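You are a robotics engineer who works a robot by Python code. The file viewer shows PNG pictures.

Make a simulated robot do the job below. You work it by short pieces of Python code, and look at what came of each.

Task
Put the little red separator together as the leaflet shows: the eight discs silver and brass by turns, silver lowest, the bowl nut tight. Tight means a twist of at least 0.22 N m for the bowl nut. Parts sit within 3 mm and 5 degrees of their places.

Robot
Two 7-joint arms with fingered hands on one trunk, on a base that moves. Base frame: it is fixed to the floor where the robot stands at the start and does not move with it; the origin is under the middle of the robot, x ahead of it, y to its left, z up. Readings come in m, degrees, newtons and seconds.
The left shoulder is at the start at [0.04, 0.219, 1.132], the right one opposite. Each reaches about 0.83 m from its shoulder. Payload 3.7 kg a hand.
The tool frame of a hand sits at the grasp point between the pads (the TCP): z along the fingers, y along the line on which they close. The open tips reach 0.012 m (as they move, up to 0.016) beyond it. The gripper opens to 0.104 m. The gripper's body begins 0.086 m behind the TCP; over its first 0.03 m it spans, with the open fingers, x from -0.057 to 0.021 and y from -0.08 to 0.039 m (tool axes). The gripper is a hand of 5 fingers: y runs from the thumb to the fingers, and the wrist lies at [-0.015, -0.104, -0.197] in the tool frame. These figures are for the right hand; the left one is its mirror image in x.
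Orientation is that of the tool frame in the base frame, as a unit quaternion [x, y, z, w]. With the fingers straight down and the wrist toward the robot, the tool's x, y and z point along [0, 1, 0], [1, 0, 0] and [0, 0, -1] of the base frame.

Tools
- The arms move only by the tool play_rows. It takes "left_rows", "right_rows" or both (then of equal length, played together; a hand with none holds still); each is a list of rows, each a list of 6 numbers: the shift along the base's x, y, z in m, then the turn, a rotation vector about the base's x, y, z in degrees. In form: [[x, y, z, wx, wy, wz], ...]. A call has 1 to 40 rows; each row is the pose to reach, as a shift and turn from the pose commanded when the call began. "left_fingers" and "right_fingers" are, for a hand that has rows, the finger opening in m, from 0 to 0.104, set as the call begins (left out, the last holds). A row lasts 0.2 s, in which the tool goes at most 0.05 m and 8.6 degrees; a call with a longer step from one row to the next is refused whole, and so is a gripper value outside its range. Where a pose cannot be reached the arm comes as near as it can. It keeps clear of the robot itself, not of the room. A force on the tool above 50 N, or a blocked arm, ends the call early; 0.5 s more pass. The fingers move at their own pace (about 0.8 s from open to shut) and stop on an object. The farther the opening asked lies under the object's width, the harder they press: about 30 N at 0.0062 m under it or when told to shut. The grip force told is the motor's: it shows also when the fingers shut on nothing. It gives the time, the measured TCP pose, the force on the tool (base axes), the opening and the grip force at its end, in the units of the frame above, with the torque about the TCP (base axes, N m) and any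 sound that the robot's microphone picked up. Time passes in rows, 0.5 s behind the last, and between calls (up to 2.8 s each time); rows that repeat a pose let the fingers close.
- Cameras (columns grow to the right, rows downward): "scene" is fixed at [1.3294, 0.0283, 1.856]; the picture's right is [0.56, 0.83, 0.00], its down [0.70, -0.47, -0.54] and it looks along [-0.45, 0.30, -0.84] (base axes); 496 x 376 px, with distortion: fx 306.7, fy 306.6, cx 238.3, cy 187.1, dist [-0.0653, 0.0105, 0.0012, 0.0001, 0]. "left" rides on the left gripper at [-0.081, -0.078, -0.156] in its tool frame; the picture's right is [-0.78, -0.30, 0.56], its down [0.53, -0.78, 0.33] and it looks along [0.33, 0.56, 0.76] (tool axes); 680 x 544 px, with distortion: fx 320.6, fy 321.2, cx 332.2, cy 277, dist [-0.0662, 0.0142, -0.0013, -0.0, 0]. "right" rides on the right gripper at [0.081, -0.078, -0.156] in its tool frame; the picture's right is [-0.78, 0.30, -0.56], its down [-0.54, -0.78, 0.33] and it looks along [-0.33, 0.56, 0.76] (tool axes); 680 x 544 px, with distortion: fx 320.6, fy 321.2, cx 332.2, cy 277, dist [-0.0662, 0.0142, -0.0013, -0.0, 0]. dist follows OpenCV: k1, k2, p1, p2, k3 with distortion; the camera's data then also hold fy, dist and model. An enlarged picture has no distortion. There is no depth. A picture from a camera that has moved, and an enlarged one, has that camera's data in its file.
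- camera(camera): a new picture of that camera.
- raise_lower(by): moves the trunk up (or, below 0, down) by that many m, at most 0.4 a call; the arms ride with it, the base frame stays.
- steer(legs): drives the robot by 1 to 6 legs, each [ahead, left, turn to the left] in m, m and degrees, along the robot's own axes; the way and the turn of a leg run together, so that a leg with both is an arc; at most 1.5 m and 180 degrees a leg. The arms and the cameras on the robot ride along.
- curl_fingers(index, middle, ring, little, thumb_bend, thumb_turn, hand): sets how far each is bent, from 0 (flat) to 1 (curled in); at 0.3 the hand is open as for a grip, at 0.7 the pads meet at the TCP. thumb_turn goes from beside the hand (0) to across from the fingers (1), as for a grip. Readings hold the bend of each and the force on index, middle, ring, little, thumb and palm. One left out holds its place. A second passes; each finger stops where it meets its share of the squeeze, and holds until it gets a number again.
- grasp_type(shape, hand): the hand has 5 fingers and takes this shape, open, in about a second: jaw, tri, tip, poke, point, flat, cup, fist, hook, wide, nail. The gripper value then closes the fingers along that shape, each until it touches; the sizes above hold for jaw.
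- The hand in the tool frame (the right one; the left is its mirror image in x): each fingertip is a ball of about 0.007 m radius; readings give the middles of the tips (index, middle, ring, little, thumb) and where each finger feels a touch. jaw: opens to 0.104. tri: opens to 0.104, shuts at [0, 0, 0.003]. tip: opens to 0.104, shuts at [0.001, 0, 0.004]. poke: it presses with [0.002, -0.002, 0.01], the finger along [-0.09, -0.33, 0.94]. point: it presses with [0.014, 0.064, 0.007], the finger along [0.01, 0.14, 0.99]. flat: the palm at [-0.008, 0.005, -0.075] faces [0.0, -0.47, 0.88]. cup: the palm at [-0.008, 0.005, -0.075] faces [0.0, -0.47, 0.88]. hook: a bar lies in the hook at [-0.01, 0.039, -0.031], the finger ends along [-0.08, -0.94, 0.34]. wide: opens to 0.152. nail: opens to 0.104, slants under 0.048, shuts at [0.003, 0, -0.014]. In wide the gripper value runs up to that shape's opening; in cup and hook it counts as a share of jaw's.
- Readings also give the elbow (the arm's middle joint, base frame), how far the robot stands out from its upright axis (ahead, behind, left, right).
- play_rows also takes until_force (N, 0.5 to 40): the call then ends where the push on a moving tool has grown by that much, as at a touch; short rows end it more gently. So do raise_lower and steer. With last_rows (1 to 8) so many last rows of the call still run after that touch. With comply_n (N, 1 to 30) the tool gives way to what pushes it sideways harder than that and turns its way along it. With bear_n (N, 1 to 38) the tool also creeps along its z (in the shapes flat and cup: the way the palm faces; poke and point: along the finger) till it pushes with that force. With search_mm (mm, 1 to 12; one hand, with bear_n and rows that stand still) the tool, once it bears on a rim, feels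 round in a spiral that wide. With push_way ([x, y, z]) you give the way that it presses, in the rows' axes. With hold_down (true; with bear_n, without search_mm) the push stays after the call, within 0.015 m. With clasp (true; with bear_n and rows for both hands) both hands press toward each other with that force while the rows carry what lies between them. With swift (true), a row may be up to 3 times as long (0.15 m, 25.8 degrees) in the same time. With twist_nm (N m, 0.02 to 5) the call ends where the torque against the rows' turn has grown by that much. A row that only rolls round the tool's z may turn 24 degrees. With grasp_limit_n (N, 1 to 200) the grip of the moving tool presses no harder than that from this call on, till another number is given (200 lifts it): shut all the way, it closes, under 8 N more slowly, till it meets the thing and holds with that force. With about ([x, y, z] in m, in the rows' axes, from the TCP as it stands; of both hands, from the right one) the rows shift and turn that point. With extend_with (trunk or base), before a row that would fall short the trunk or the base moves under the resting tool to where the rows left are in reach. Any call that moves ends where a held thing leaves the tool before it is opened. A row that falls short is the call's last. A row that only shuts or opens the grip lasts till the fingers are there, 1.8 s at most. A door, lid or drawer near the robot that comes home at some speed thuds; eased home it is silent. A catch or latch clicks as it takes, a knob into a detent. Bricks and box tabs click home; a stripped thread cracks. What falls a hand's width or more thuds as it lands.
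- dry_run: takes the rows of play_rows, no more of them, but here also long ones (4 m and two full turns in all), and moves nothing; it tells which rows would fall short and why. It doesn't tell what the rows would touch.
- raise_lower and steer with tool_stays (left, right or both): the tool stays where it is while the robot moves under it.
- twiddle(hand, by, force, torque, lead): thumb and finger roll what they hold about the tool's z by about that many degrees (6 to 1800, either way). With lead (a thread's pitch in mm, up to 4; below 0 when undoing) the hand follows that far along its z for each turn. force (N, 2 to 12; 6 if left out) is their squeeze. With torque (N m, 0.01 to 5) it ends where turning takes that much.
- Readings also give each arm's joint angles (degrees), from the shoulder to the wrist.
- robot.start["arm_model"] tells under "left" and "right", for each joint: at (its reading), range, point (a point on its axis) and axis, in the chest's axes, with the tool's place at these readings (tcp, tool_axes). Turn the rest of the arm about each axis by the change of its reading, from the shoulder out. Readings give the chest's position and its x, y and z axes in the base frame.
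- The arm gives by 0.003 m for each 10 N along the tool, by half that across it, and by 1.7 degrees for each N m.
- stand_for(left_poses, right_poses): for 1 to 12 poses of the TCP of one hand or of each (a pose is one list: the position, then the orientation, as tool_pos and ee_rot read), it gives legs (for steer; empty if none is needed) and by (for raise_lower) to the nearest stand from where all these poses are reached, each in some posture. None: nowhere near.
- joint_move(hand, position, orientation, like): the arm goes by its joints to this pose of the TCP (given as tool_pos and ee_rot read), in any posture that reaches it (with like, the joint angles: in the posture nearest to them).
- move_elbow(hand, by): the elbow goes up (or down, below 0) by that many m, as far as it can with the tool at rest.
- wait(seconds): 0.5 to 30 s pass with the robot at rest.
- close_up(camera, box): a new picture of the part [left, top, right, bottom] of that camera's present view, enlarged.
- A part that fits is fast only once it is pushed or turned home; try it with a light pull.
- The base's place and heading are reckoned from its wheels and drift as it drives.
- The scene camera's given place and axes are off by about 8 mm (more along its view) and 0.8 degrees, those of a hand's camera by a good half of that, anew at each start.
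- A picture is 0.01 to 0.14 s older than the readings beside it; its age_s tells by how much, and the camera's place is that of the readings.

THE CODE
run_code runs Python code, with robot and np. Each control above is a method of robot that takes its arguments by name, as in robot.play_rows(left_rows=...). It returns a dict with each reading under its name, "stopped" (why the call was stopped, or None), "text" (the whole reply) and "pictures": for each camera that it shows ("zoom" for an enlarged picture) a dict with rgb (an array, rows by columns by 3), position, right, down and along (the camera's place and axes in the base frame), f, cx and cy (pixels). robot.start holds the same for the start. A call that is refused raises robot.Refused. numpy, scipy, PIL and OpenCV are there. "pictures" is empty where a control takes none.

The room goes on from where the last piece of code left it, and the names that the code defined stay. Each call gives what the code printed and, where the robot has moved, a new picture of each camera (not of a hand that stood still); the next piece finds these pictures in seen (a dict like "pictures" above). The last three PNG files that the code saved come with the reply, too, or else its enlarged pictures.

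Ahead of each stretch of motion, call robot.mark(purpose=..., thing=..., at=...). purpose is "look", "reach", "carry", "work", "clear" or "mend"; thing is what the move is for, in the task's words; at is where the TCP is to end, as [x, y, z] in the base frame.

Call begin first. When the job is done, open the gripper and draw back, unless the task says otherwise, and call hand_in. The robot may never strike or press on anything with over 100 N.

Request:
begin()

```text
The code runs in /workdir/runs/start0.
t: 0.0
left_tool_pos: [0.3552, 0.4717, 1.1963]
left_ee_rot: [0.707, 0.707, -0.001, -0.001]
left_ft_force: [-0.1, 0.2, -0.4]
left_moment: [0.02, -0.04, 0.0]
left_width: 0.1039
left_grasp_force: 0.0
left_shape: jaw
left_bend: [0.3, 0.3, 0.3, 0.3, 0.3, 0.97]
left_finger forces: [0.0, 0.0, 0.0, 0.0, 0.1, 0.1]
left_fingertips: [[-0.0054, 0.0575, 0.0031], [0.011, 0.0592, 0.0038], [0.0282, 0.0602, -0.001], [0.0432, 0.0572, -0.0202], [0.0006, -0.0585, 0.002]]
left_joint angles: [81.0, 78.0, -20.1, 98.5, 84.5, -115.3, 13.8]
left_elbow: [0.117, 0.5302, 1.1407]
right_tool_pos: [0.426, 0.0097, 1.1489]
right_ee_rot: [0.707, 0.707, -0.001, 0.0]
right_ft_force: [0.0, 0.7, -0.2]
right_moment: [-0.01, 0.06, 0.0]
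right_width: 0.1039
right_grasp_force: 0.1
right_shape: jaw
right_bend: [0.3, 0.3, 0.3, 0.3, 0.3, 0.97]
right_finger forces: [0.1, 0.0, 0.1, 0.0, 0.1, 0.1]
right_fingertips: [[0.0061, 0.058, 0.0035], [-0.0108, 0.0594, 0.0036], [-0.0282, 0.0591, -0.0002], [-0.0422, 0.0569, -0.0188], [0.0005, -0.0589, 0.0026]]
right_joint angles: [113.8, 16.2, -74.1, 102.8, -100.0, 104.3, -96.3]
right_elbow: [0.3221, -0.2915, 1.2652]
trunk travel left (down, up): [-0.369, 0.102]
robot x, y, heading: [-0.0014, 0.0004, -0.1]
stands out: [0.503, 0.363, 0.594, 0.348]
chest position: [0.0025, 0.002, 1.1296]
chest axes: [[1.0, 0.0, -0.0013], [0.0, 1.0, -0.0021], [0.0013, 0.0021, 1.0]]
at 0 s; pictures: scene, right, left
```

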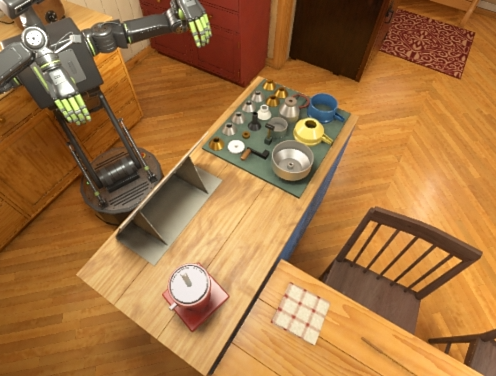

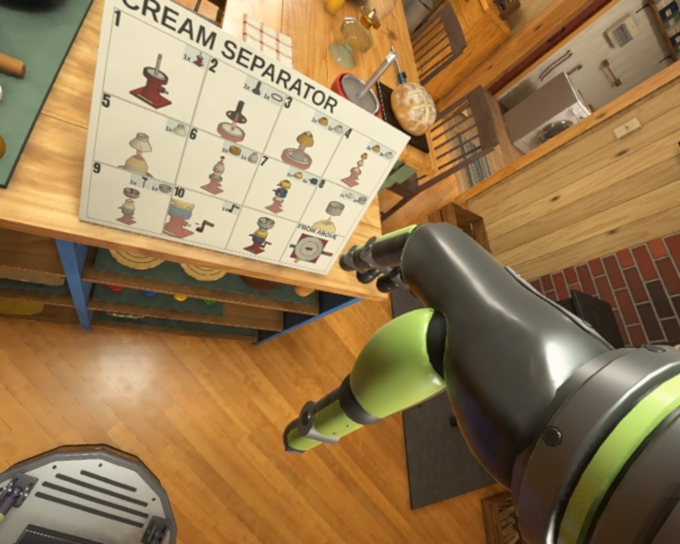

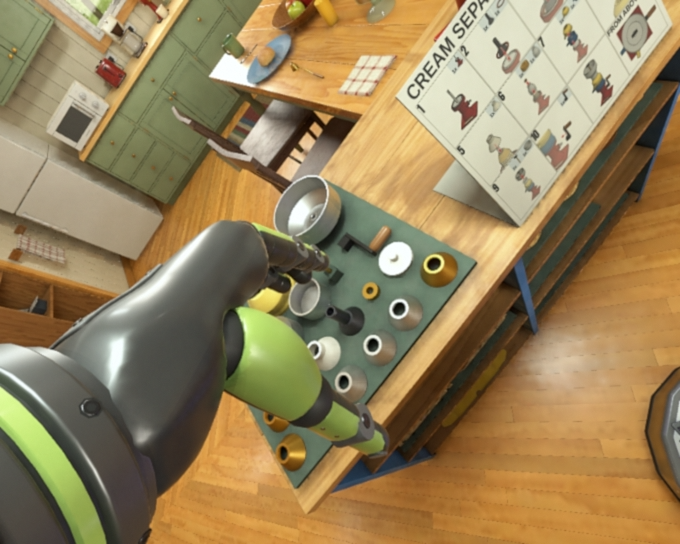

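```python
import numpy as np, cv2
from PIL import Image
print(robot.start.keys())
print(robot.start['arm_model'])
for k,p in robot.start['pictures'].items():
    print(k,{a:b for a,b in p.items() if a!='rgb'})
r=robot.close_up(camera='right',box=[70,0,420,280])
print(r['text']); print({a:b for a,b in r['pictures']['zoom'].items() if a!='rgb'}, r['pictures']['zoom']['rgb'].shape)
Image.fromarray(r['pictures']['zoom']['rgb']).save('a.png')
r=robot.close_up(camera='scene',box=[195,70,360,200])
Image.fromarray(r['pictures']['zoom']['rgb']).save('b.png')
r=robot.close_up(camera='scene',box=[150,250,250,340])
Image.fromarray(r['pictures']['zoom']['rgb']).save('c.png')
```

```text
dict_keys(['stopped', 'text', 't', 'left_tool_pos', 'left_ee_rot', 'left_ft_force', 'left_moment', 'left_width', 'left_grasp_force', 'left_shape', 'left_bend', 'left_finger forces', 'left_fingertips', 'left_joint angles', 'left_elbow', 'right_tool_pos', 'right_ee_rot', 'right_ft_force', 'right_moment', 'right_width', 'right_grasp_force', 'right_shape', 'right_bend', 'right_finger forces', 'right_fingertips', 'right_joint angles', 'right_elbow', 'trunk travel left (down, up)', 'robot x, y, heading', 'stands out', 'chest position', 'chest axes', 'pictures', 'arm_model'])
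{'left': {'at': [81.02, 78.04, -20.15, 98.51, 84.45, -115.3, 13.76], 'range': [[-66.0, 170.0], [-23.0, 147.0], [-147.0, 147.0], [2.0, 144.0], [-164.0, 164.0], [-115.0, 115.0], [-172.0, 172.0]], 'point': [[0.0385, 0.1483, 0.0009], [0.0385, 0.2168, 0.0011], [0.058, 0.3099, -0.0018], [0.1131, 0.5257, 0.009], [0.16, 0.5245, 0.0926], [0.2481, 0.4812, 0.2658], [0.2813, 0.4813, 0.2219]], 'axis': [[0.0, -1.0, -0.0021], [0.1548, -0.002, 0.9879], [-0.2048, -0.9783, 0.0301], [0.854, -0.1936, -0.4829], [-0.4427, 0.2172, -0.87], [-0.1895, -0.971, -0.146], [-0.6032, -0.0023, 0.7976]], 'slides': [False, False, False, False, False, False, False], 'tcp': [0.3529, 0.4668, 0.0687], 'tool_axes': [[-0.0003, 1.0, 0.0026], [1.0, 0.0003, 0.0017], [0.0017, 0.0026, -1.0]]}, 'right': {'at': [113.85, 16.17, -74.14, 102.79, -99.97, 104.33, -96.35], 'range': [[-66.0, 170.0], [-23.0, 147.0], [-147.0, 147.0], [2.0, 144.0], [-164.0, 164.0], [-115.0, 115.0], [-172.0, 172.0]], 'point': [[0.0385, -0.1529, 0.0003], [0.0385, -0.2215, 0.0002], [0.1221, -0.248, 0.0372], [0.3197, -0.2916, 0.1308], [0.3315, -0.2028, 0.1648], [0.3188, -0.0112, 0.2176], [0.3519, -0.0111, 0.1738]], 'axis': [[0.0, -1.0, -0.0021], [0.4055, 0.0019, -0.9141], [0.8779, -0.2792, 0.3889], [-0.4596, -0.2643, 0.8479], [-0.0637, 0.962, 0.2654], [-0.7928, 0.1127, -0.5989], [0.603, 0.0026, -0.7977]], 'slides': [False, False, False, False, False, False, False], 'tcp': [0.4235, 0.0044, 0.0206], 'tool_axes': [[0.0001, 1.0, 0.0034], [1.0, -0.0001, 0.0015], [0.0015, 0.0034, -1.0]]}}
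scene {'position': array([1.3294, 0.0283, 1.856 ]), 'right': array([0.5592, 0.829 , 0.    ]), 'down': array([ 0.6959, -0.4694, -0.5434]), 'along': array([-0.4505,  0.3039, -0.8394]), 'f': 306.7, 'cx': 238.3, 'cy': 187.1, 'fy': 306.6, 'dist': array([-0.0653,  0.0105,  0.0012,  0.0001,  0.    ]), 'model': 'radial', 'age_s': 0.045}
right {'position': array([0.3494, 0.0915, 1.3055]), 'right': array([ 0.2966, -0.775 ,  0.558 ]), 'down': array([-0.7774, -0.5354, -0.3303]), 'along': array([ 0.5547, -0.3358, -0.7613]), 'f': 320.6, 'cx': 332.2, 'cy': 277.0, 'fy': 321.2, 'dist': array([-0.0662,  0.0142, -0.0013, -0.    ,  0.    ]), 'model': 'radial', 'age_s': 0.024}
left {'position': array([0.2796, 0.3908, 1.3522]), 'right': array([-0.2958, -0.7772, -0.5554]), 'down': array([-0.7777,  0.5335, -0.3325]), 'along': array([ 0.5547,  0.3335, -0.7622]), 'f': 320.6, 'cx': 332.2, 'cy': 277.0, 'fy': 321.2, 'dist': array([-0.0662,  0.0142, -0.0013, -0.    ,  0.    ]), 'model': 'radial', 'age_s': 0.019}
1.82 times; it has an f, cx and cy of its own
{'position': array([0.3494, 0.0915, 1.3055]), 'right': array([ 0.2966, -0.775 ,  0.558 ]), 'down': array([-0.7774, -0.5354, -0.3303]), 'along': array([ 0.5547, -0.3358, -0.7613]), 'f': 584.2, 'cx': 512.2, 'cy': 538.9, 'age_s': 0.024} (545, 680, 3)
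at 0 s; pictures: a.png, b.png, c.png
```

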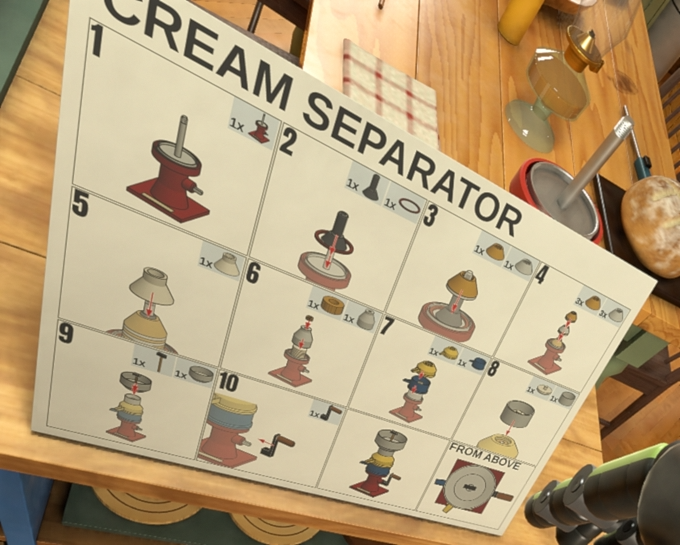

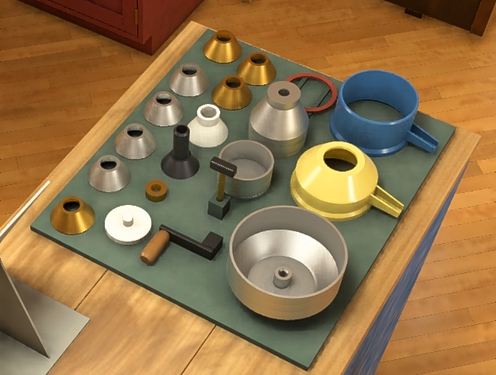

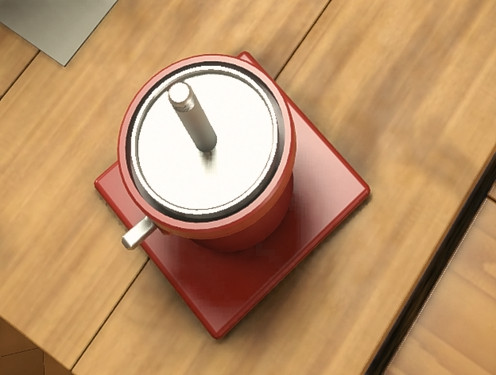

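```python
def zoom(cam,box,name=None):
    r=robot.close_up(camera=cam,box=[int(b) for b in box])
    p=r['pictures']['zoom']
    if name: Image.fromarray(p['rgb']).save(name)
    return p
zoom('right',[100,10,215,110],'a.png')
zoom('right',[185,55,285,150],'b.png')
zoom('right',[265,85,355,175],'c.png')
```

```text
at 0 s; pictures: a.png, b.png, c.png
```

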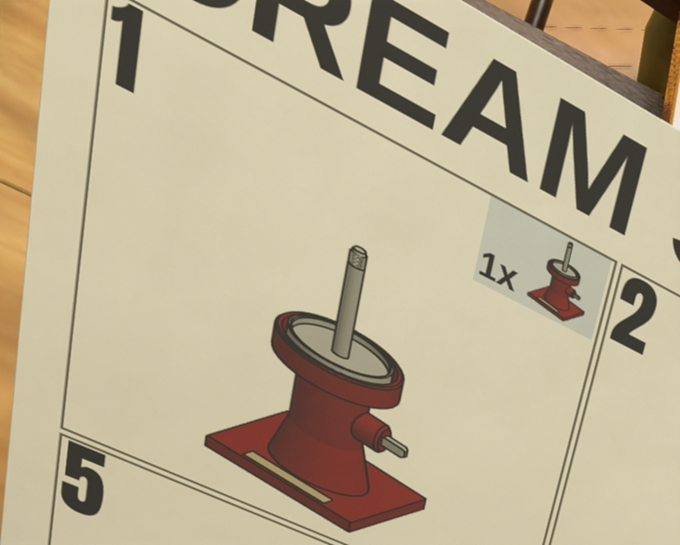

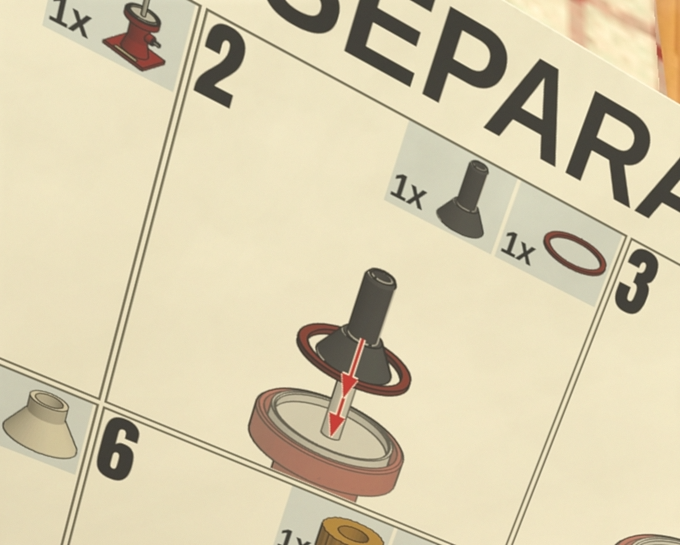

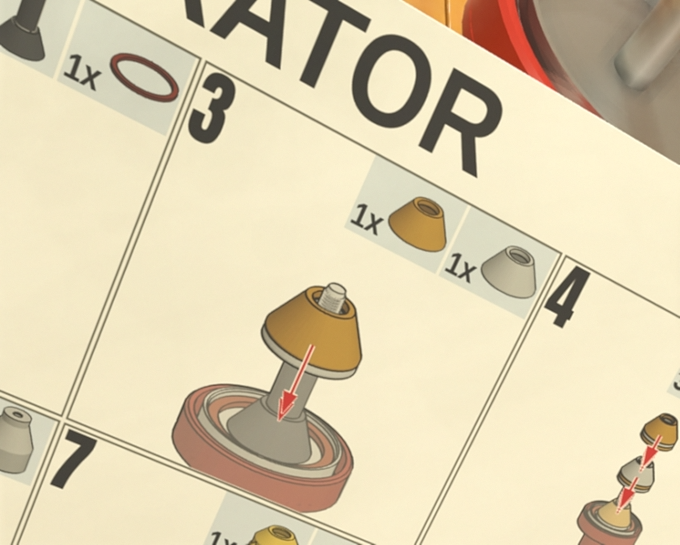

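```python
zoom('right',[325,110,410,200],'a.png')
zoom('right',[95,90,205,180],'b.png')
zoom('right',[175,125,270,205],'c.png')
```

```text
at 0 s; pictures: a.png, b.png, c.png
```

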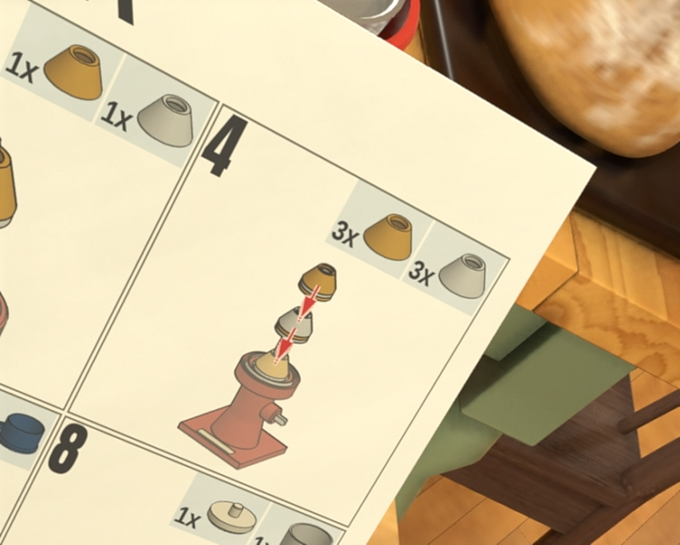

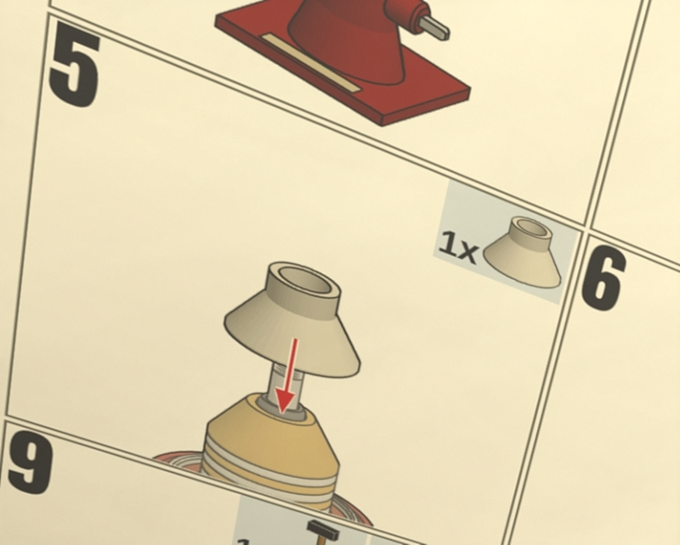

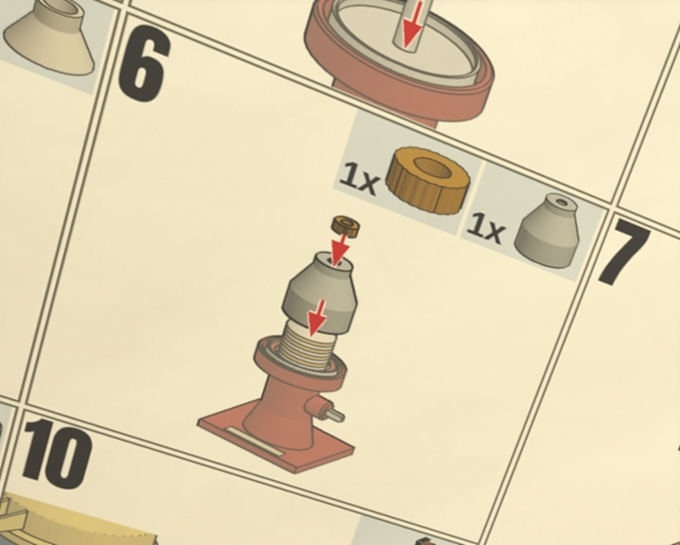

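```python
zoom('right',[245,150,325,225],'a.png')
zoom('right',[295,175,370,240],'b.png')
zoom('right',[85,155,180,235],'c.png')
```

```text
at 0 s; pictures: a.png, b.png, c.png
```

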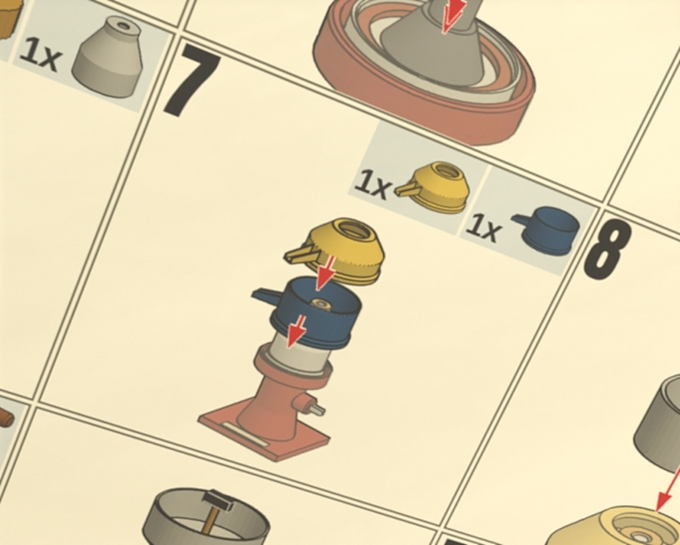

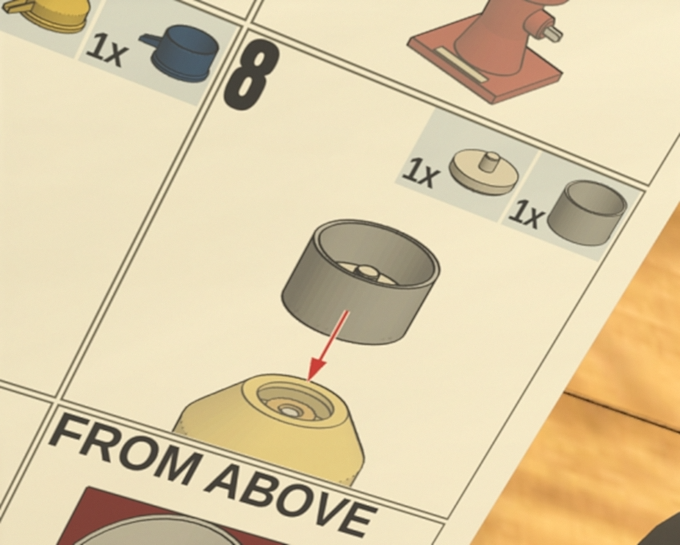

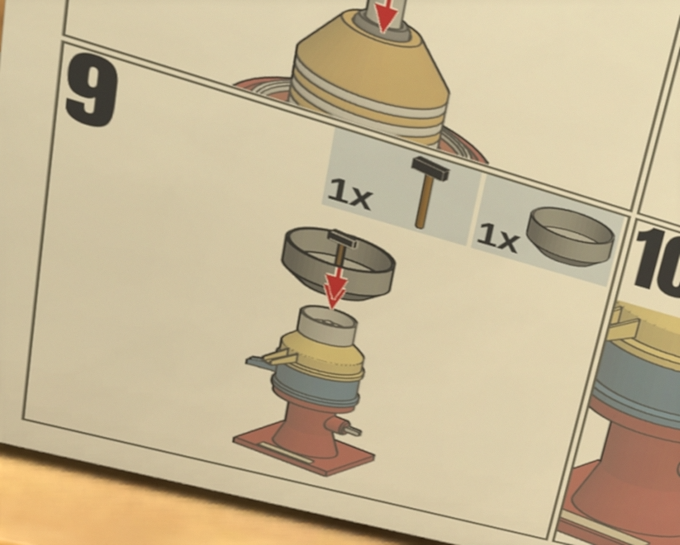

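```python
zoom('right',[160,180,245,250],'a.png')
zoom('right',[220,200,300,265],'b.png')
zoom('right',[275,215,350,278],'c.png')
```

```text
at 0 s; pictures: a.png, b.png, c.png
```

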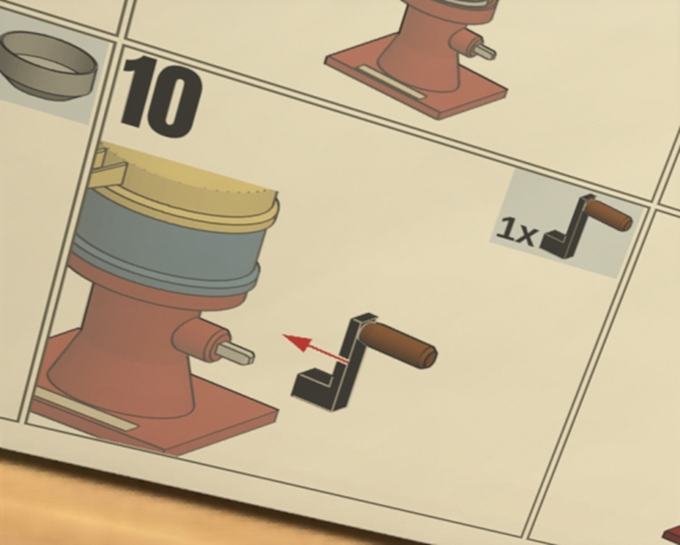

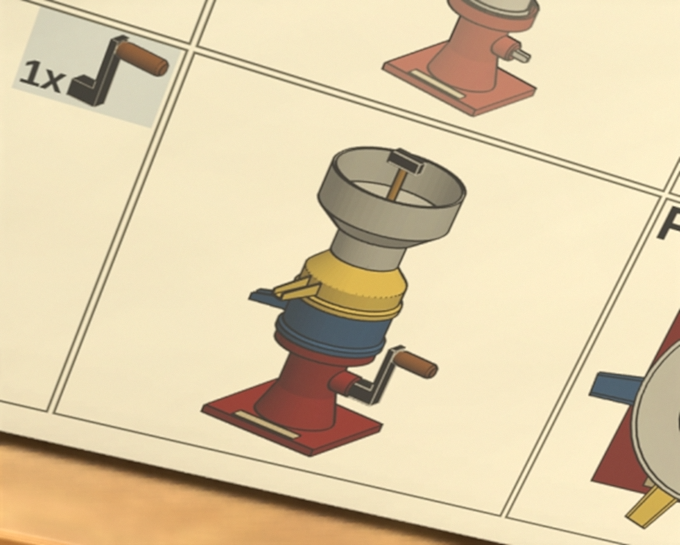

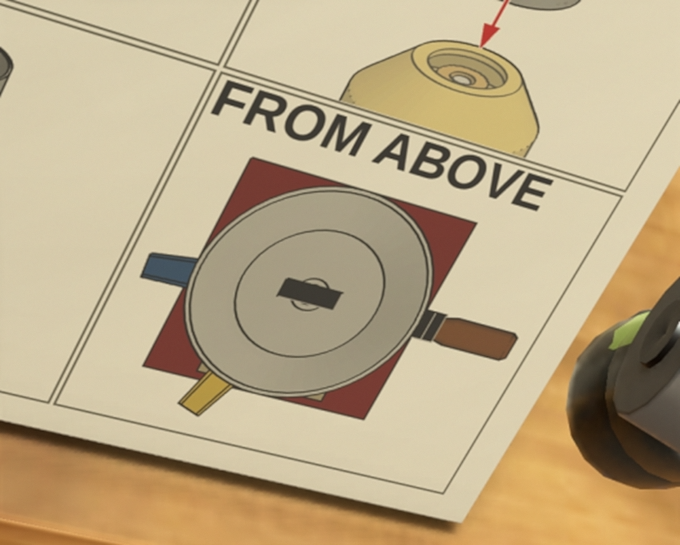

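```python
def ray(p,u,v):
    fx=p['f']; fy=p.get('fy',fx)
    if 'dist' in p and p['dist'] is not None:
        K=np.array([[fx,0,p['cx']],[0,fy,p['cy']],[0,0,1]])
        x,y=cv2.undistortPoints(np.array([[[u,v]]],float),K,np.array(p['dist'],float))[0,0]
    else:
        x=(u-p['cx'])/fx; y=(v-p['cy'])/fy
    d=np.array(p['right'])*x+np.array(p['down'])*y+np.array(p['along'])
    return np.array(p['position'],float), d/np.linalg.norm(d)
def onz(p,u,v,z):
    o,d=ray(p,u,v); return o+d*(z-o[2])/d[2]
def proj(p,P):
    P=np.atleast_2d(np.array(P,float))-np.array(p['position'])
    X=P@np.array(p['right']);Y=P@np.array(p['down']);Z=P@np.array(p['along'])
    x=X/Z;y=Y/Z
    if 'dist' in p and p['dist'] is not None:
        k1,k2,p1,p2,k3=p['dist']; r2=x*x+y*y
        g=1+k1*r2+k2*r2*r2+k3*r2**3
        x,y=x*g+2*p1*x*y+p2*(r2+2*x*x), y*g+p1*(r2+2*y*y)+2*p2*x*y
    return np.stack([x*p['f']+p['cx'],y*p.get('fy',p['f'])+p['cy']],1)
def tri(obs):
    A=np.zeros((3,3));b=np.zeros(3);rs=[]
    for p,u,v in obs:
        o,d=ray(p,u,v);M=np.eye(3)-np.outer(d,d);A+=M;b+=M@o;rs.append((o,M))
    X=np.linalg.solve(A,b)
    return X,[round(float(np.linalg.norm(M@(X-o))),4) for o,M in rs]
p=zoom('right',[275,215,350,278])
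src=np.float32([[251,157],[476,223],[364,419],[143,366]])
dst=np.float32([[250,200],[650,200],[650,600],[250,600]])
H=cv2.getPerspectiveTransform(src,dst)
Image.fromarray(cv2.warpPerspective(p['rgb'],H,(950,800))).save('a.png')
zs1=zoom('scene',[195,100,285,175],'b.png')
zl1=zoom('left',[260,165,480,345],'c.png')
```

```text
at 0 s; pictures: a.png, b.png, c.png
```

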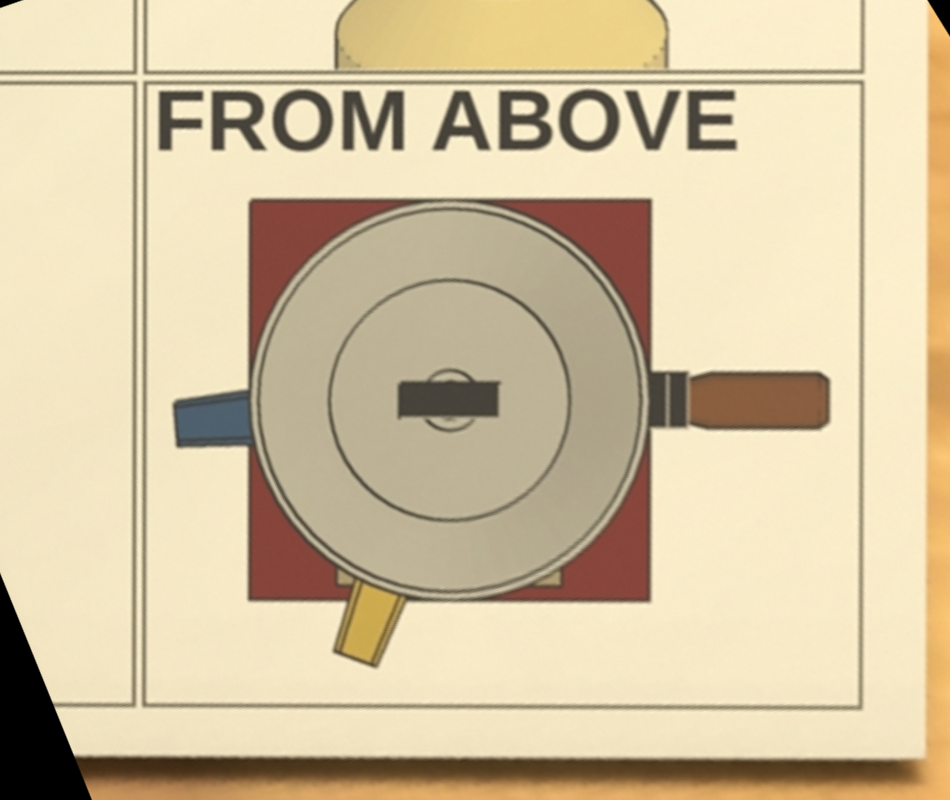

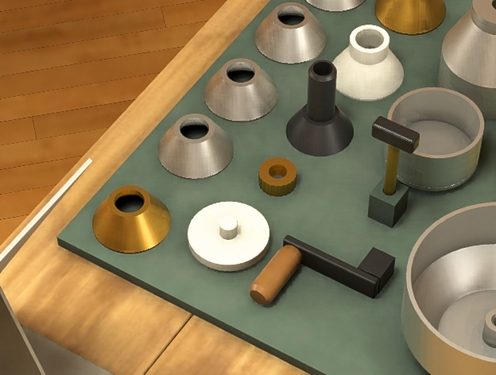

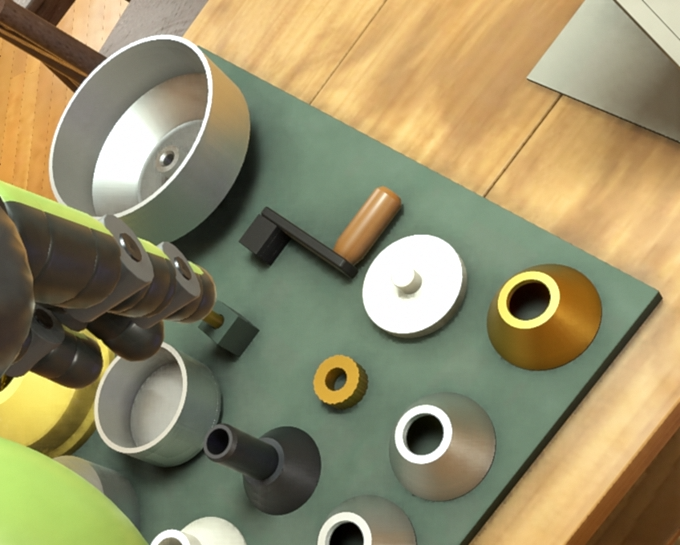

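```python
S0=robot.start['pictures']['scene'];L0=robot.start['pictures']['left'];R0=robot.start['pictures']['right']
pairs={'matcorner':((57,238),(660,292)),'brassA top':((129,199),(529,299)),'silver1 top':((194,126),(424,433)),'nut top':((277,171),(337,379)),
'float knob':((229,221),(404,276)),'distrib top':((323,68),(219,441)),'cup top':((435,124),(141,400)),}
for k,(a,b) in pairs.items():
    print(k,*tri([(zs1,*a),(zl1,*b)]))
zs2=zoom('scene',[245,70,345,146],'a.png')
zs3=zoom('scene',[265,105,355,185],'b.png')
zs4=zoom('scene',[100,140,240,280],'c.png')
```

```text
matcorner [0.51975976 0.37323154 0.83398003] [0.0078, 0.0078]
brassA top [0.54236496 0.43331938 0.8655145 ] [0.01, 0.01]
silver1 top [0.50516377 0.52215805 0.86797556] [0.0128, 0.0128]
nut top [0.57662262 0.56263136 0.84790787] [0.0135, 0.0135]
float knob [0.606767   0.49176717 0.85761032] [0.0125, 0.0125]
distrib top [0.54910713 0.62787011 0.910031  ] [0.0159, 0.0159]
cup top [0.63217542 0.69226676 0.87405079] [0.016, 0.016]
at 0 s; pictures: a.png, b.png, c.png
```

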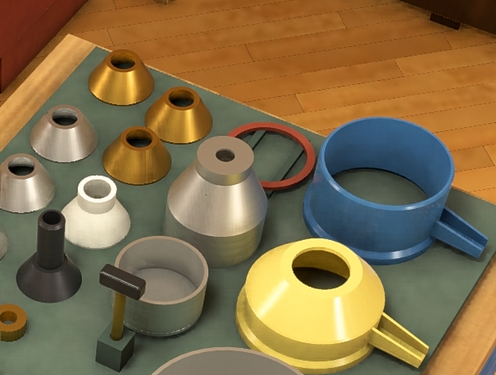

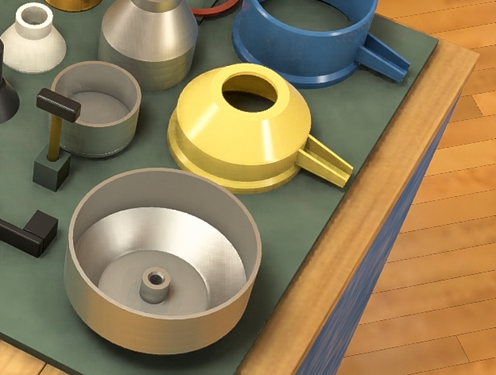

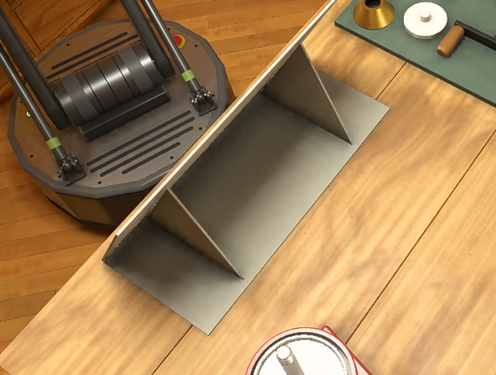

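```python
np.set_printoptions(precision=4,suppress=True,linewidth=160)
def topview(p,z,x0,x1,y0,y1,res=0.002,grid=0.1,name=None):
    # picture: up = +x, left = +y
    xs=np.arange(x1,x0,-res); ys=np.arange(y1,y0,-res)
    X,Y=np.meshgrid(xs,ys,indexing='ij')
    P=np.stack([X.ravel(),Y.ravel(),np.full(X.size,z)],1)
    uv=proj(p,P).astype(np.float32)
    Z=(P-np.array(p['position']))@np.array(p['along'])
    uv[Z<0.05]=-1
    im=cv2.remap(p['rgb'],uv[:,0].reshape(X.shape),uv[:,1].reshape(X.shape),cv2.INTER_CUBIC)
    im=np.ascontiguousarray(im)
    if grid:
        for gx in np.arange(np.ceil(x0/grid)*grid,x1,grid):
            r=int(round((x1-gx)/res)); cv2.line(im,(0,r),(im.shape[1],r),(0,255,255),1); cv2.putText(im,'%.2f'%gx,(2,r-2),0,0.4,(255,255,255),1)
        for gy in np.arange(np.ceil(y0/grid)*grid,y1,grid):
            c=int(round((y1-gy)/res)); cv2.line(im,(c,0),(c,im.shape[0]),(0,255,255),1); cv2.putText(im,'%.2f'%gy,(c+2,12),0,0.4,(255,255,255),1)
    if name: Image.fromarray(im).save(name)
    return im
topview(S0,0.83,0.2,1.3,-0.7,1.1,name='a.png')
topview(L0,0.83,0.2,1.3,-0.7,1.1,name='b.png')
topview(R0,0.83,0.2,1.3,-0.7,1.1,name='c.png')
```

```text
at 0 s; pictures: a.png, b.png, c.png
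```

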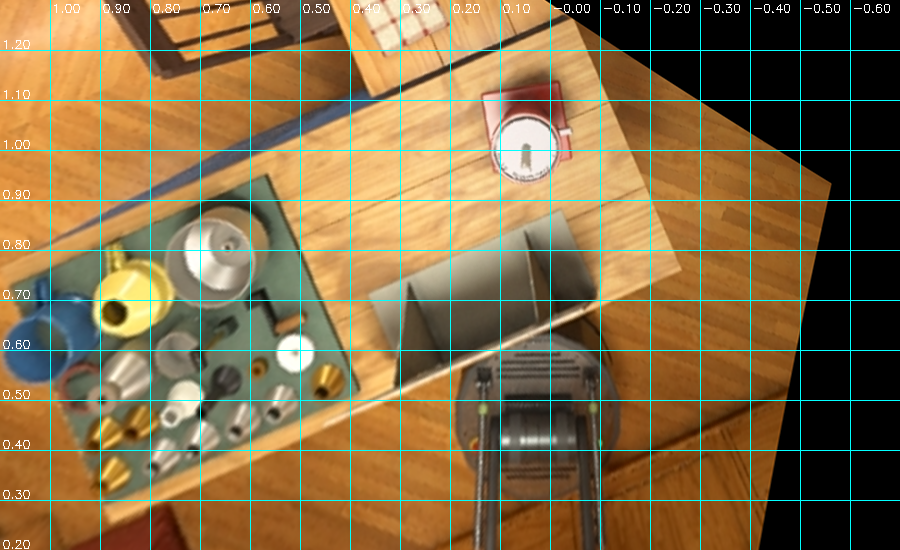

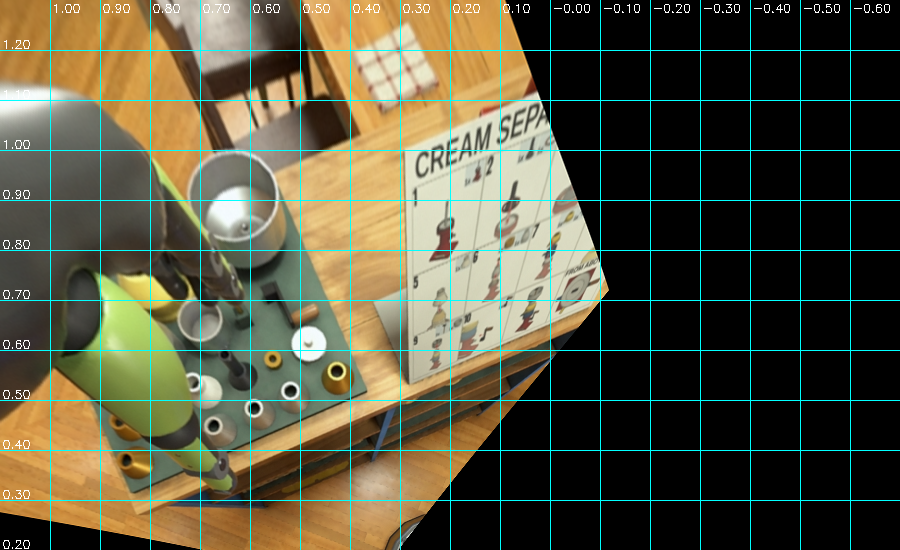

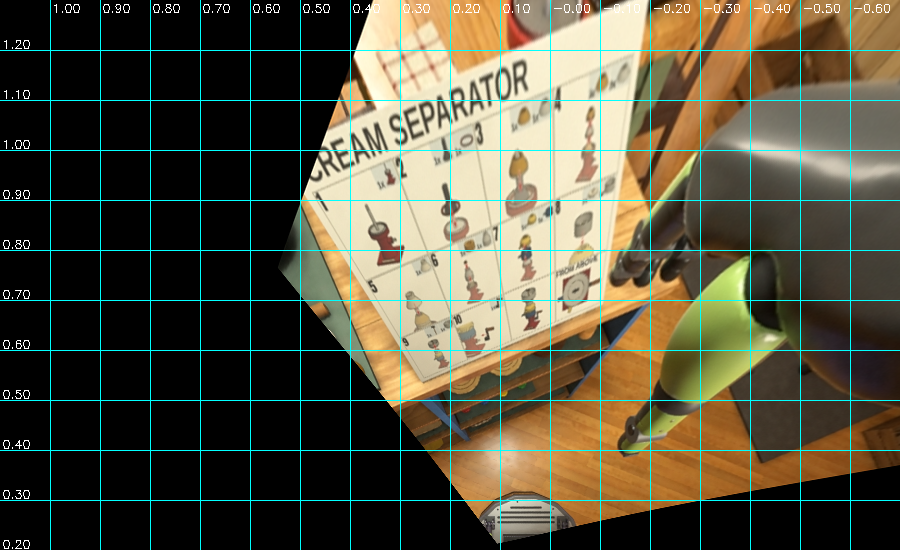

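```python
zl2=zoom('left',[385,0,680,236],'a.png')
zr2=zoom('right',[0,0,440,352],'b.png')
zs5=zoom('scene',[0,0,280,250],'c.png')
```

```text
at 0 s; pictures: a.png, b.png, c.png
```

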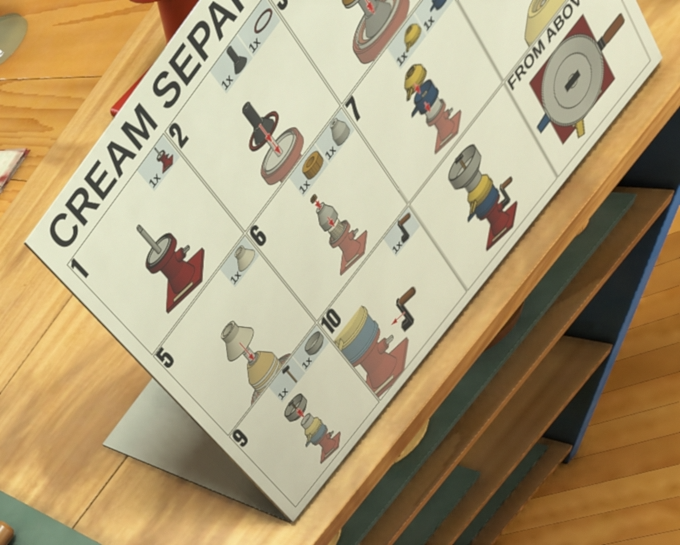

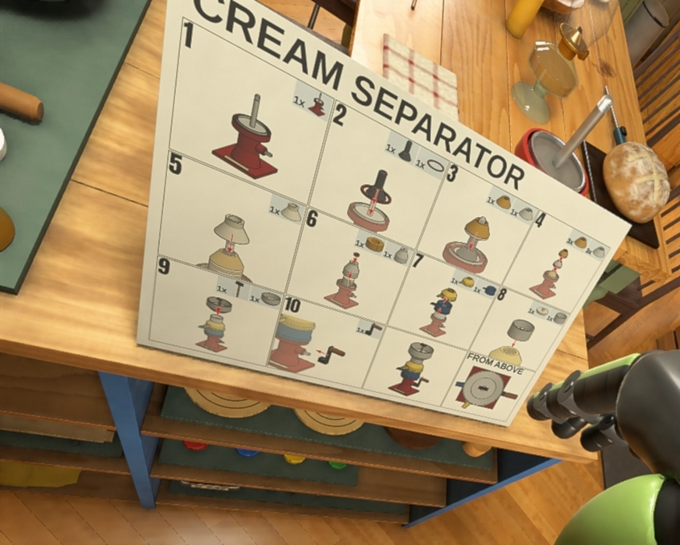

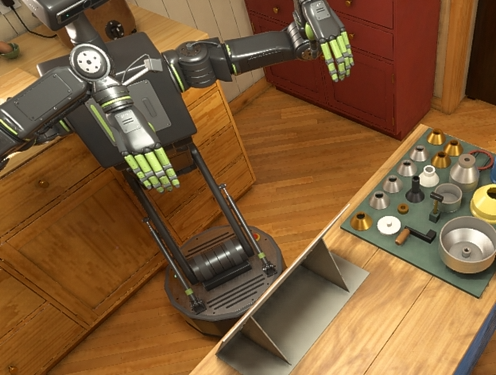

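```python
print('leaf BL',*tri([(zl2,293,521),(zr2,137,344)]))
print('leaf BR',*tri([(zl2,661,62),(zr2,509,425)]))
print('leaf 1 box TL',*tri([(zl2,67,262),(zr2,183,18)]))
print('leaf 2 box TL',*tri([(zl2,172,122),(zr2,335,101)]))
print('mat corner',*tri([(zl1,660,292),(zr2,17,290)]))
print('leaf TL',*tri([(zl2,25,242),(zs1,90,160)]))
print('leaf TR',*tri([(zr2,630,224),(zs4,115,234)]))
topview(S0,0.0,-1.0,1.4,-1.4,1.8,res=0.004,grid=0.2,name='a.png')
topview(R0,0.0,-1.0,1.4,-1.4,1.8,res=0.004,grid=0.2,name='b.png')
topview(L0,0.0,-1.0,1.4,-1.4,1.8,res=0.004,grid=0.2,name='c.png')
```

```text
leaf BL [0.554  0.2718 0.783 ] [0.0, 0.0]
leaf BR [ 0.7302 -0.1272  0.7763] [0.0022, 0.0022]
leaf 1 box TL [0.6832 0.3179 1.0247] [0.0006, 0.0006]
leaf 2 box TL [0.7166 0.221  1.0299] [0.001, 0.001]
mat corner [0.5403 0.3637 0.7859] [0.0011, 0.0011]
leaf TL [0.6637 0.3448 1.0756] [0.007, 0.007]
leaf TR [ 0.8306 -0.0472  1.0685] [0.0036, 0.0036]
at 0 s; pictures: a.png, b.png, c.png
```

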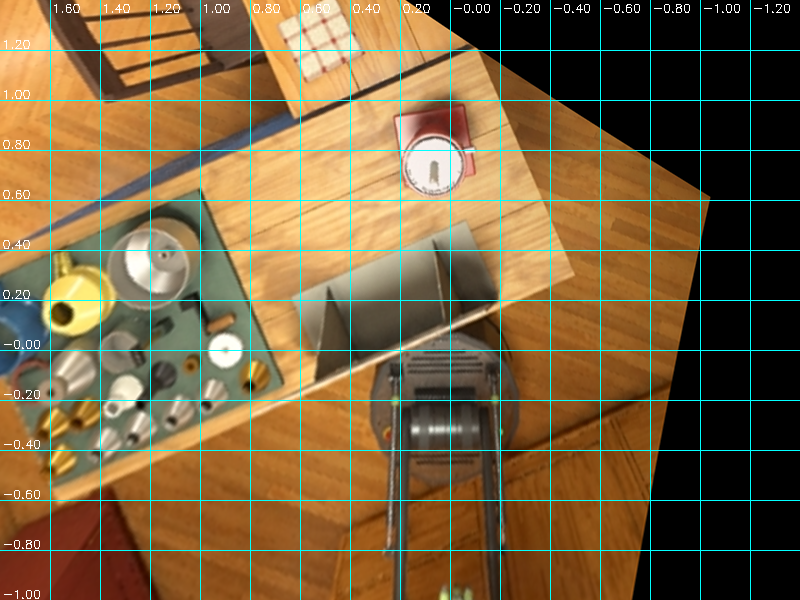

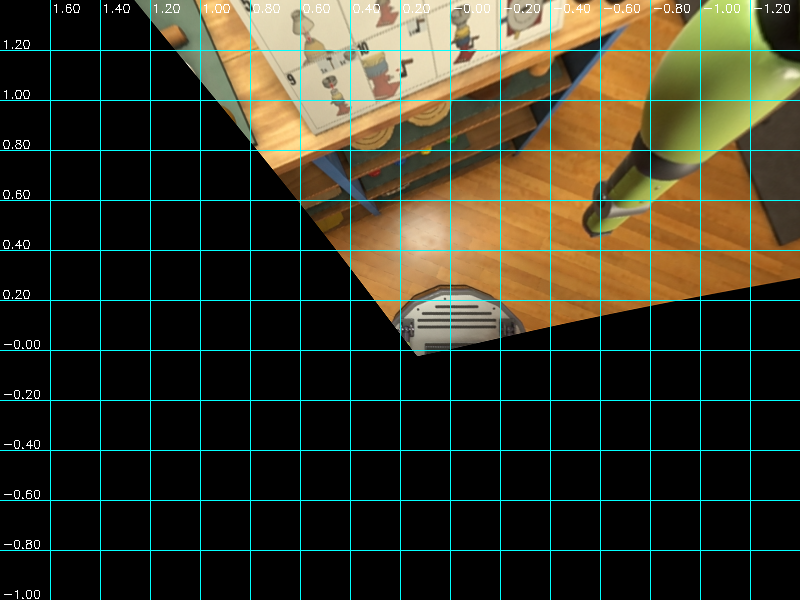

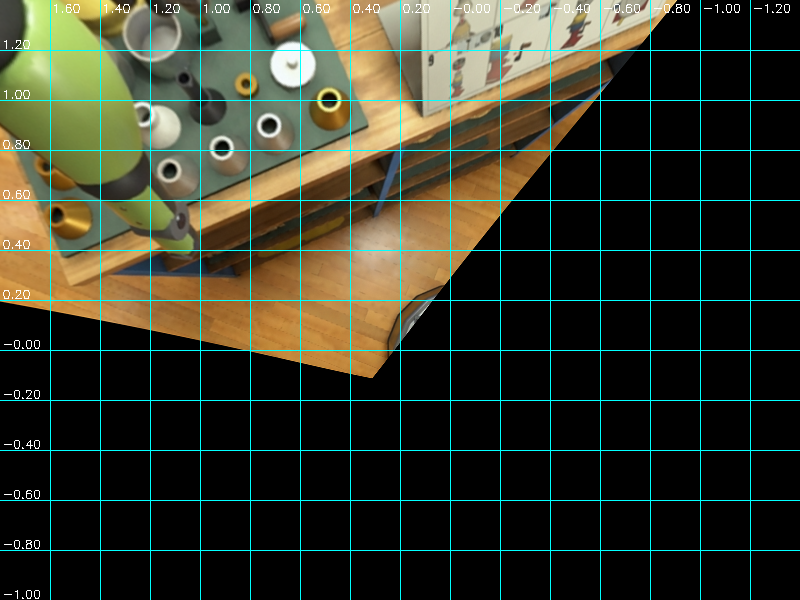

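```python
from scipy.spatial.transform import Rotation as Rot
def tips_world(r,h):
    R=Rot.from_quat(r[h+'_ee_rot']); return np.array(r[h+'_tool_pos'])+R.apply(np.array(r[h+'_fingertips']))
def draw(p,pts,name=None,col=(255,0,255),im=None,rad=3):
    im=np.ascontiguousarray(p['rgb'].copy()) if im is None else im
    for u,v in proj(p,pts):
        if abs(u)<5000 and abs(v)<5000: cv2.circle(im,(int(round(u*16)),int(round(v*16))),int(rad*16),col,1 if rad>1 else -1,cv2.LINE_AA,4)
    if name: Image.fromarray(im).save(name)
    return im
zh1=zoom('scene',[30,70,115,135]); draw(zh1,tips_world(robot.start,'right'),'a.png')
zh2=zoom('scene',[150,0,235,65]); draw(zh2,tips_world(robot.start,'left'),'b.png')
print(proj(zh1,tips_world(robot.start,'right')),proj(zh2,tips_world(robot.start,'left')))
im1=draw(L0,tips_world(robot.start,'left'));im2=draw(R0,tips_world(robot.start,'right'))
Image.fromarray(np.hstack([im1,im2])).save('c.png')
```

```text
[[348.7111 326.0308]
 [321.285  339.3547]
 [288.7648 346.6996]
 [248.58   331.5023]
 [275.7578 214.2454]] [[278.4026 316.8765]
 [301.0811 310.8703]
 [323.3249 296.4851]
 [337.8914 260.1467]
 [203.0041 229.4423]]
at 0 s; pictures: a.png, b.png, c.png
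```

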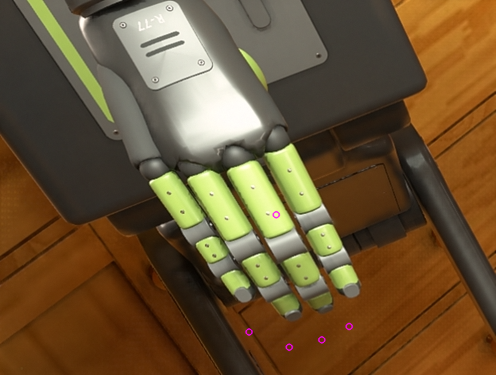

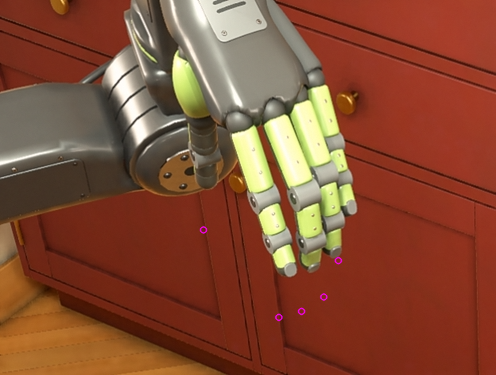

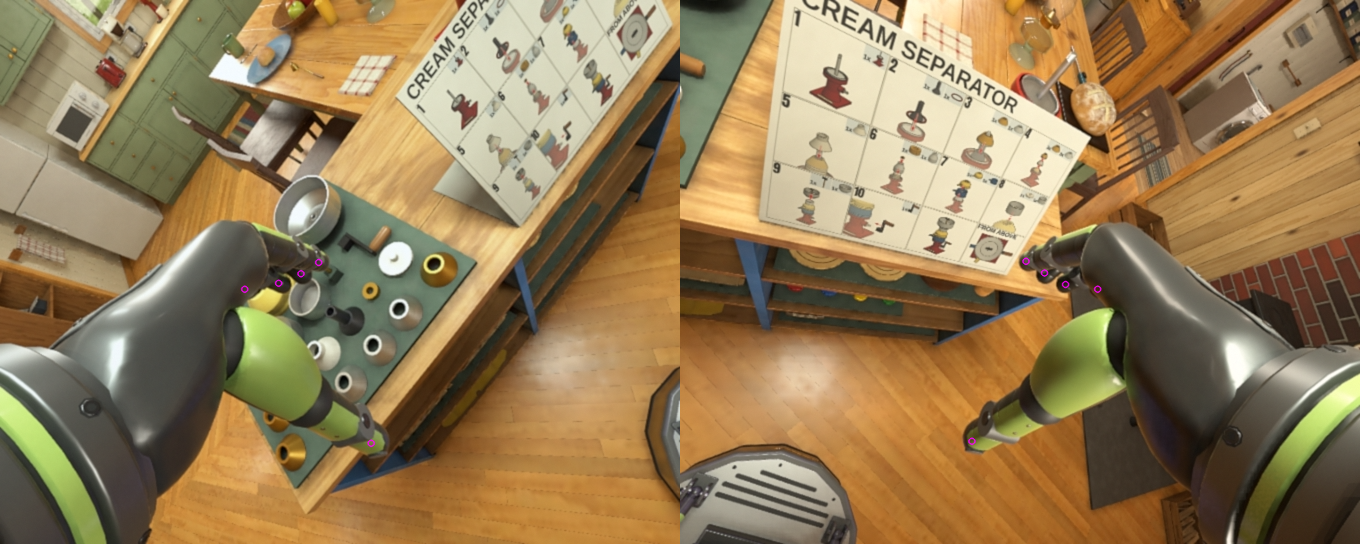

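```python
from scipy.optimize import least_squares
def corr(p,e):
    # e: rotvec (cam frame, rad), shift (cam frame)
    q=dict(p); M=np.stack([p['right'],p['down'],p['along']],1)
    U,_,Vt=np.linalg.svd(M); M=U@Vt
    M2=M@Rot.from_rotvec(e[:3]).as_matrix()
    q['right'],q['down'],q['along']=M2.T; q['position']=np.array(p['position'])+M@e[3:6]
    return q
tr=tips_world(robot.start,'right');tl=tips_world(robot.start,'left')
known=[('scene',zh1,tr[0],(347,287)),('scene',zh1,tr[1],(320,300)),('scene',zh1,tr[2],(287,308)),('scene',zh1,tr[3],(241,291)),
('scene',zh2,tl[0],(288,267)),('scene',zh2,tl[1],(310,262)),('scene',zh2,tl[2],(331,246)),('scene',zh2,tl[3],(347,206)),('scene',zh2,tl[4],(206,178))]
pts={'leafBL':[('left',zl2,293,521),('right',zr2,137,344)],'leafBR':[('left',zl2,661,62),('right',zr2,509,425)],
'b1':[('left',zl2,67,262),('right',zr2,183,18)],'b2':[('left',zl2,172,122),('right',zr2,335,101)],
'mat':[('left',zl1,660,292),('right',zr2,17,290),('scene',zs1,57,238)],
'leafTL':[('left',zl2,25,242),('scene',zs1,90,160)],'leafTR':[('right',zr2,630,224),('scene',zs4,115,234)],
'standBL':[('left',zl1,528,77),('scene',zs4,388,108)],}
for k,(a,b) in pairs.items():
    if k!='matcorner': pts[k]=[('scene',zs1,*a),('left',zl1,*b)]
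names=list(pts)
X0=np.array([tri([o[1:] for o in pts[k]])[0] for k in names])
ci={'scene':0,'left':1,'right':2}
sig=np.array([[.8*np.pi/180]*3+[.008,.008,.014],[.45*np.pi/180]*3+[.0045]*3,[.45*np.pi/180]*3+[.0045]*3])/1.3
def res(x):
    E=x[:18].reshape(3,6);X=x[18:].reshape(-1,3);r=[(E/sig).ravel()]
    for c,p,P,uv in known: r.append((proj(corr(p,E[ci[c]]),P)[0]-uv)/5)
    for i,k in enumerate(names):
        for c,p,u,v in pts[k]: r.append((proj(corr(p,E[ci[c]]),X[i])[0]-[u,v])/1.5)
    return np.concatenate(r)
s=least_squares(res,np.r_[np.zeros(18),X0.ravel()])
E0=s.x[:18].reshape(3,6);print(np.degrees(E0[:,:3]),E0[:,3:],s.cost)
for k,x in zip(names,s.x[18:].reshape(-1,3)): print(k,x)
print(s.fun[18:].round(1))
```

```text
[[-1.1664 -0.5166 -0.0281]
 [ 0.0879 -0.1134  0.0704]
 [ 0.0571 -0.5044  0.2838]] [[ 0.0019  0.0004  0.0163]
 [-0.0006 -0.0004 -0.0021]
 [-0.     -0.0007 -0.007 ]] 11.610915641337233
leafBL [0.5456 0.2756 0.8021]
leafBR [ 0.7172 -0.1143  0.7917]
b1 [0.6734 0.3194 1.0359]
b2 [0.7072 0.2242 1.0398]
mat [0.5308 0.3643 0.808 ]
leafTL [0.68   0.3351 1.0637]
leafTR [ 0.8447 -0.0518  1.0631]
standBL [0.7197 0.3509 0.8018]
brassA top [0.5533 0.4257 0.8415]
silver1 top [0.5143 0.5167 0.8422]
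nut top [0.5867 0.5569 0.8255]
float knob [0.6181 0.4845 0.8365]
distrib top [0.5581 0.6229 0.8887]
cup top [0.6412 0.6865 0.8556]
[-0.1 -0.3 -0.2 -0.1 -0.2 -0.2  0.7  0.  -0.5 -0.3 -0.2 -0.5  0.1 -0.3 -0.1  0.1  0.5 -0.4  0.3  0.3  0.2 -0.5 -0.2 -0.3 -0.3  0.6  0.   0.   0.  -0.   0.4
  0.4  0.4 -0.5  0.4 -0.6 -0.7  0.4  0.7  0.2  0.1 -0.   0.2 -0.1  0.3  0.2  0.3 -0.1  0.4 -0.1  0.9 -0.3  0.  -0.   0.  -0.  -0.3  0.2 -0.2  0.1 -0.   0.
 -0.   0.  -0.7  0.4 -0.6  0.2 -0.6  0.5 -0.5  0.1  0.1 -0.1  0.1 -0. ]
at 0 s; pictures: none, as the robot has not moved
```

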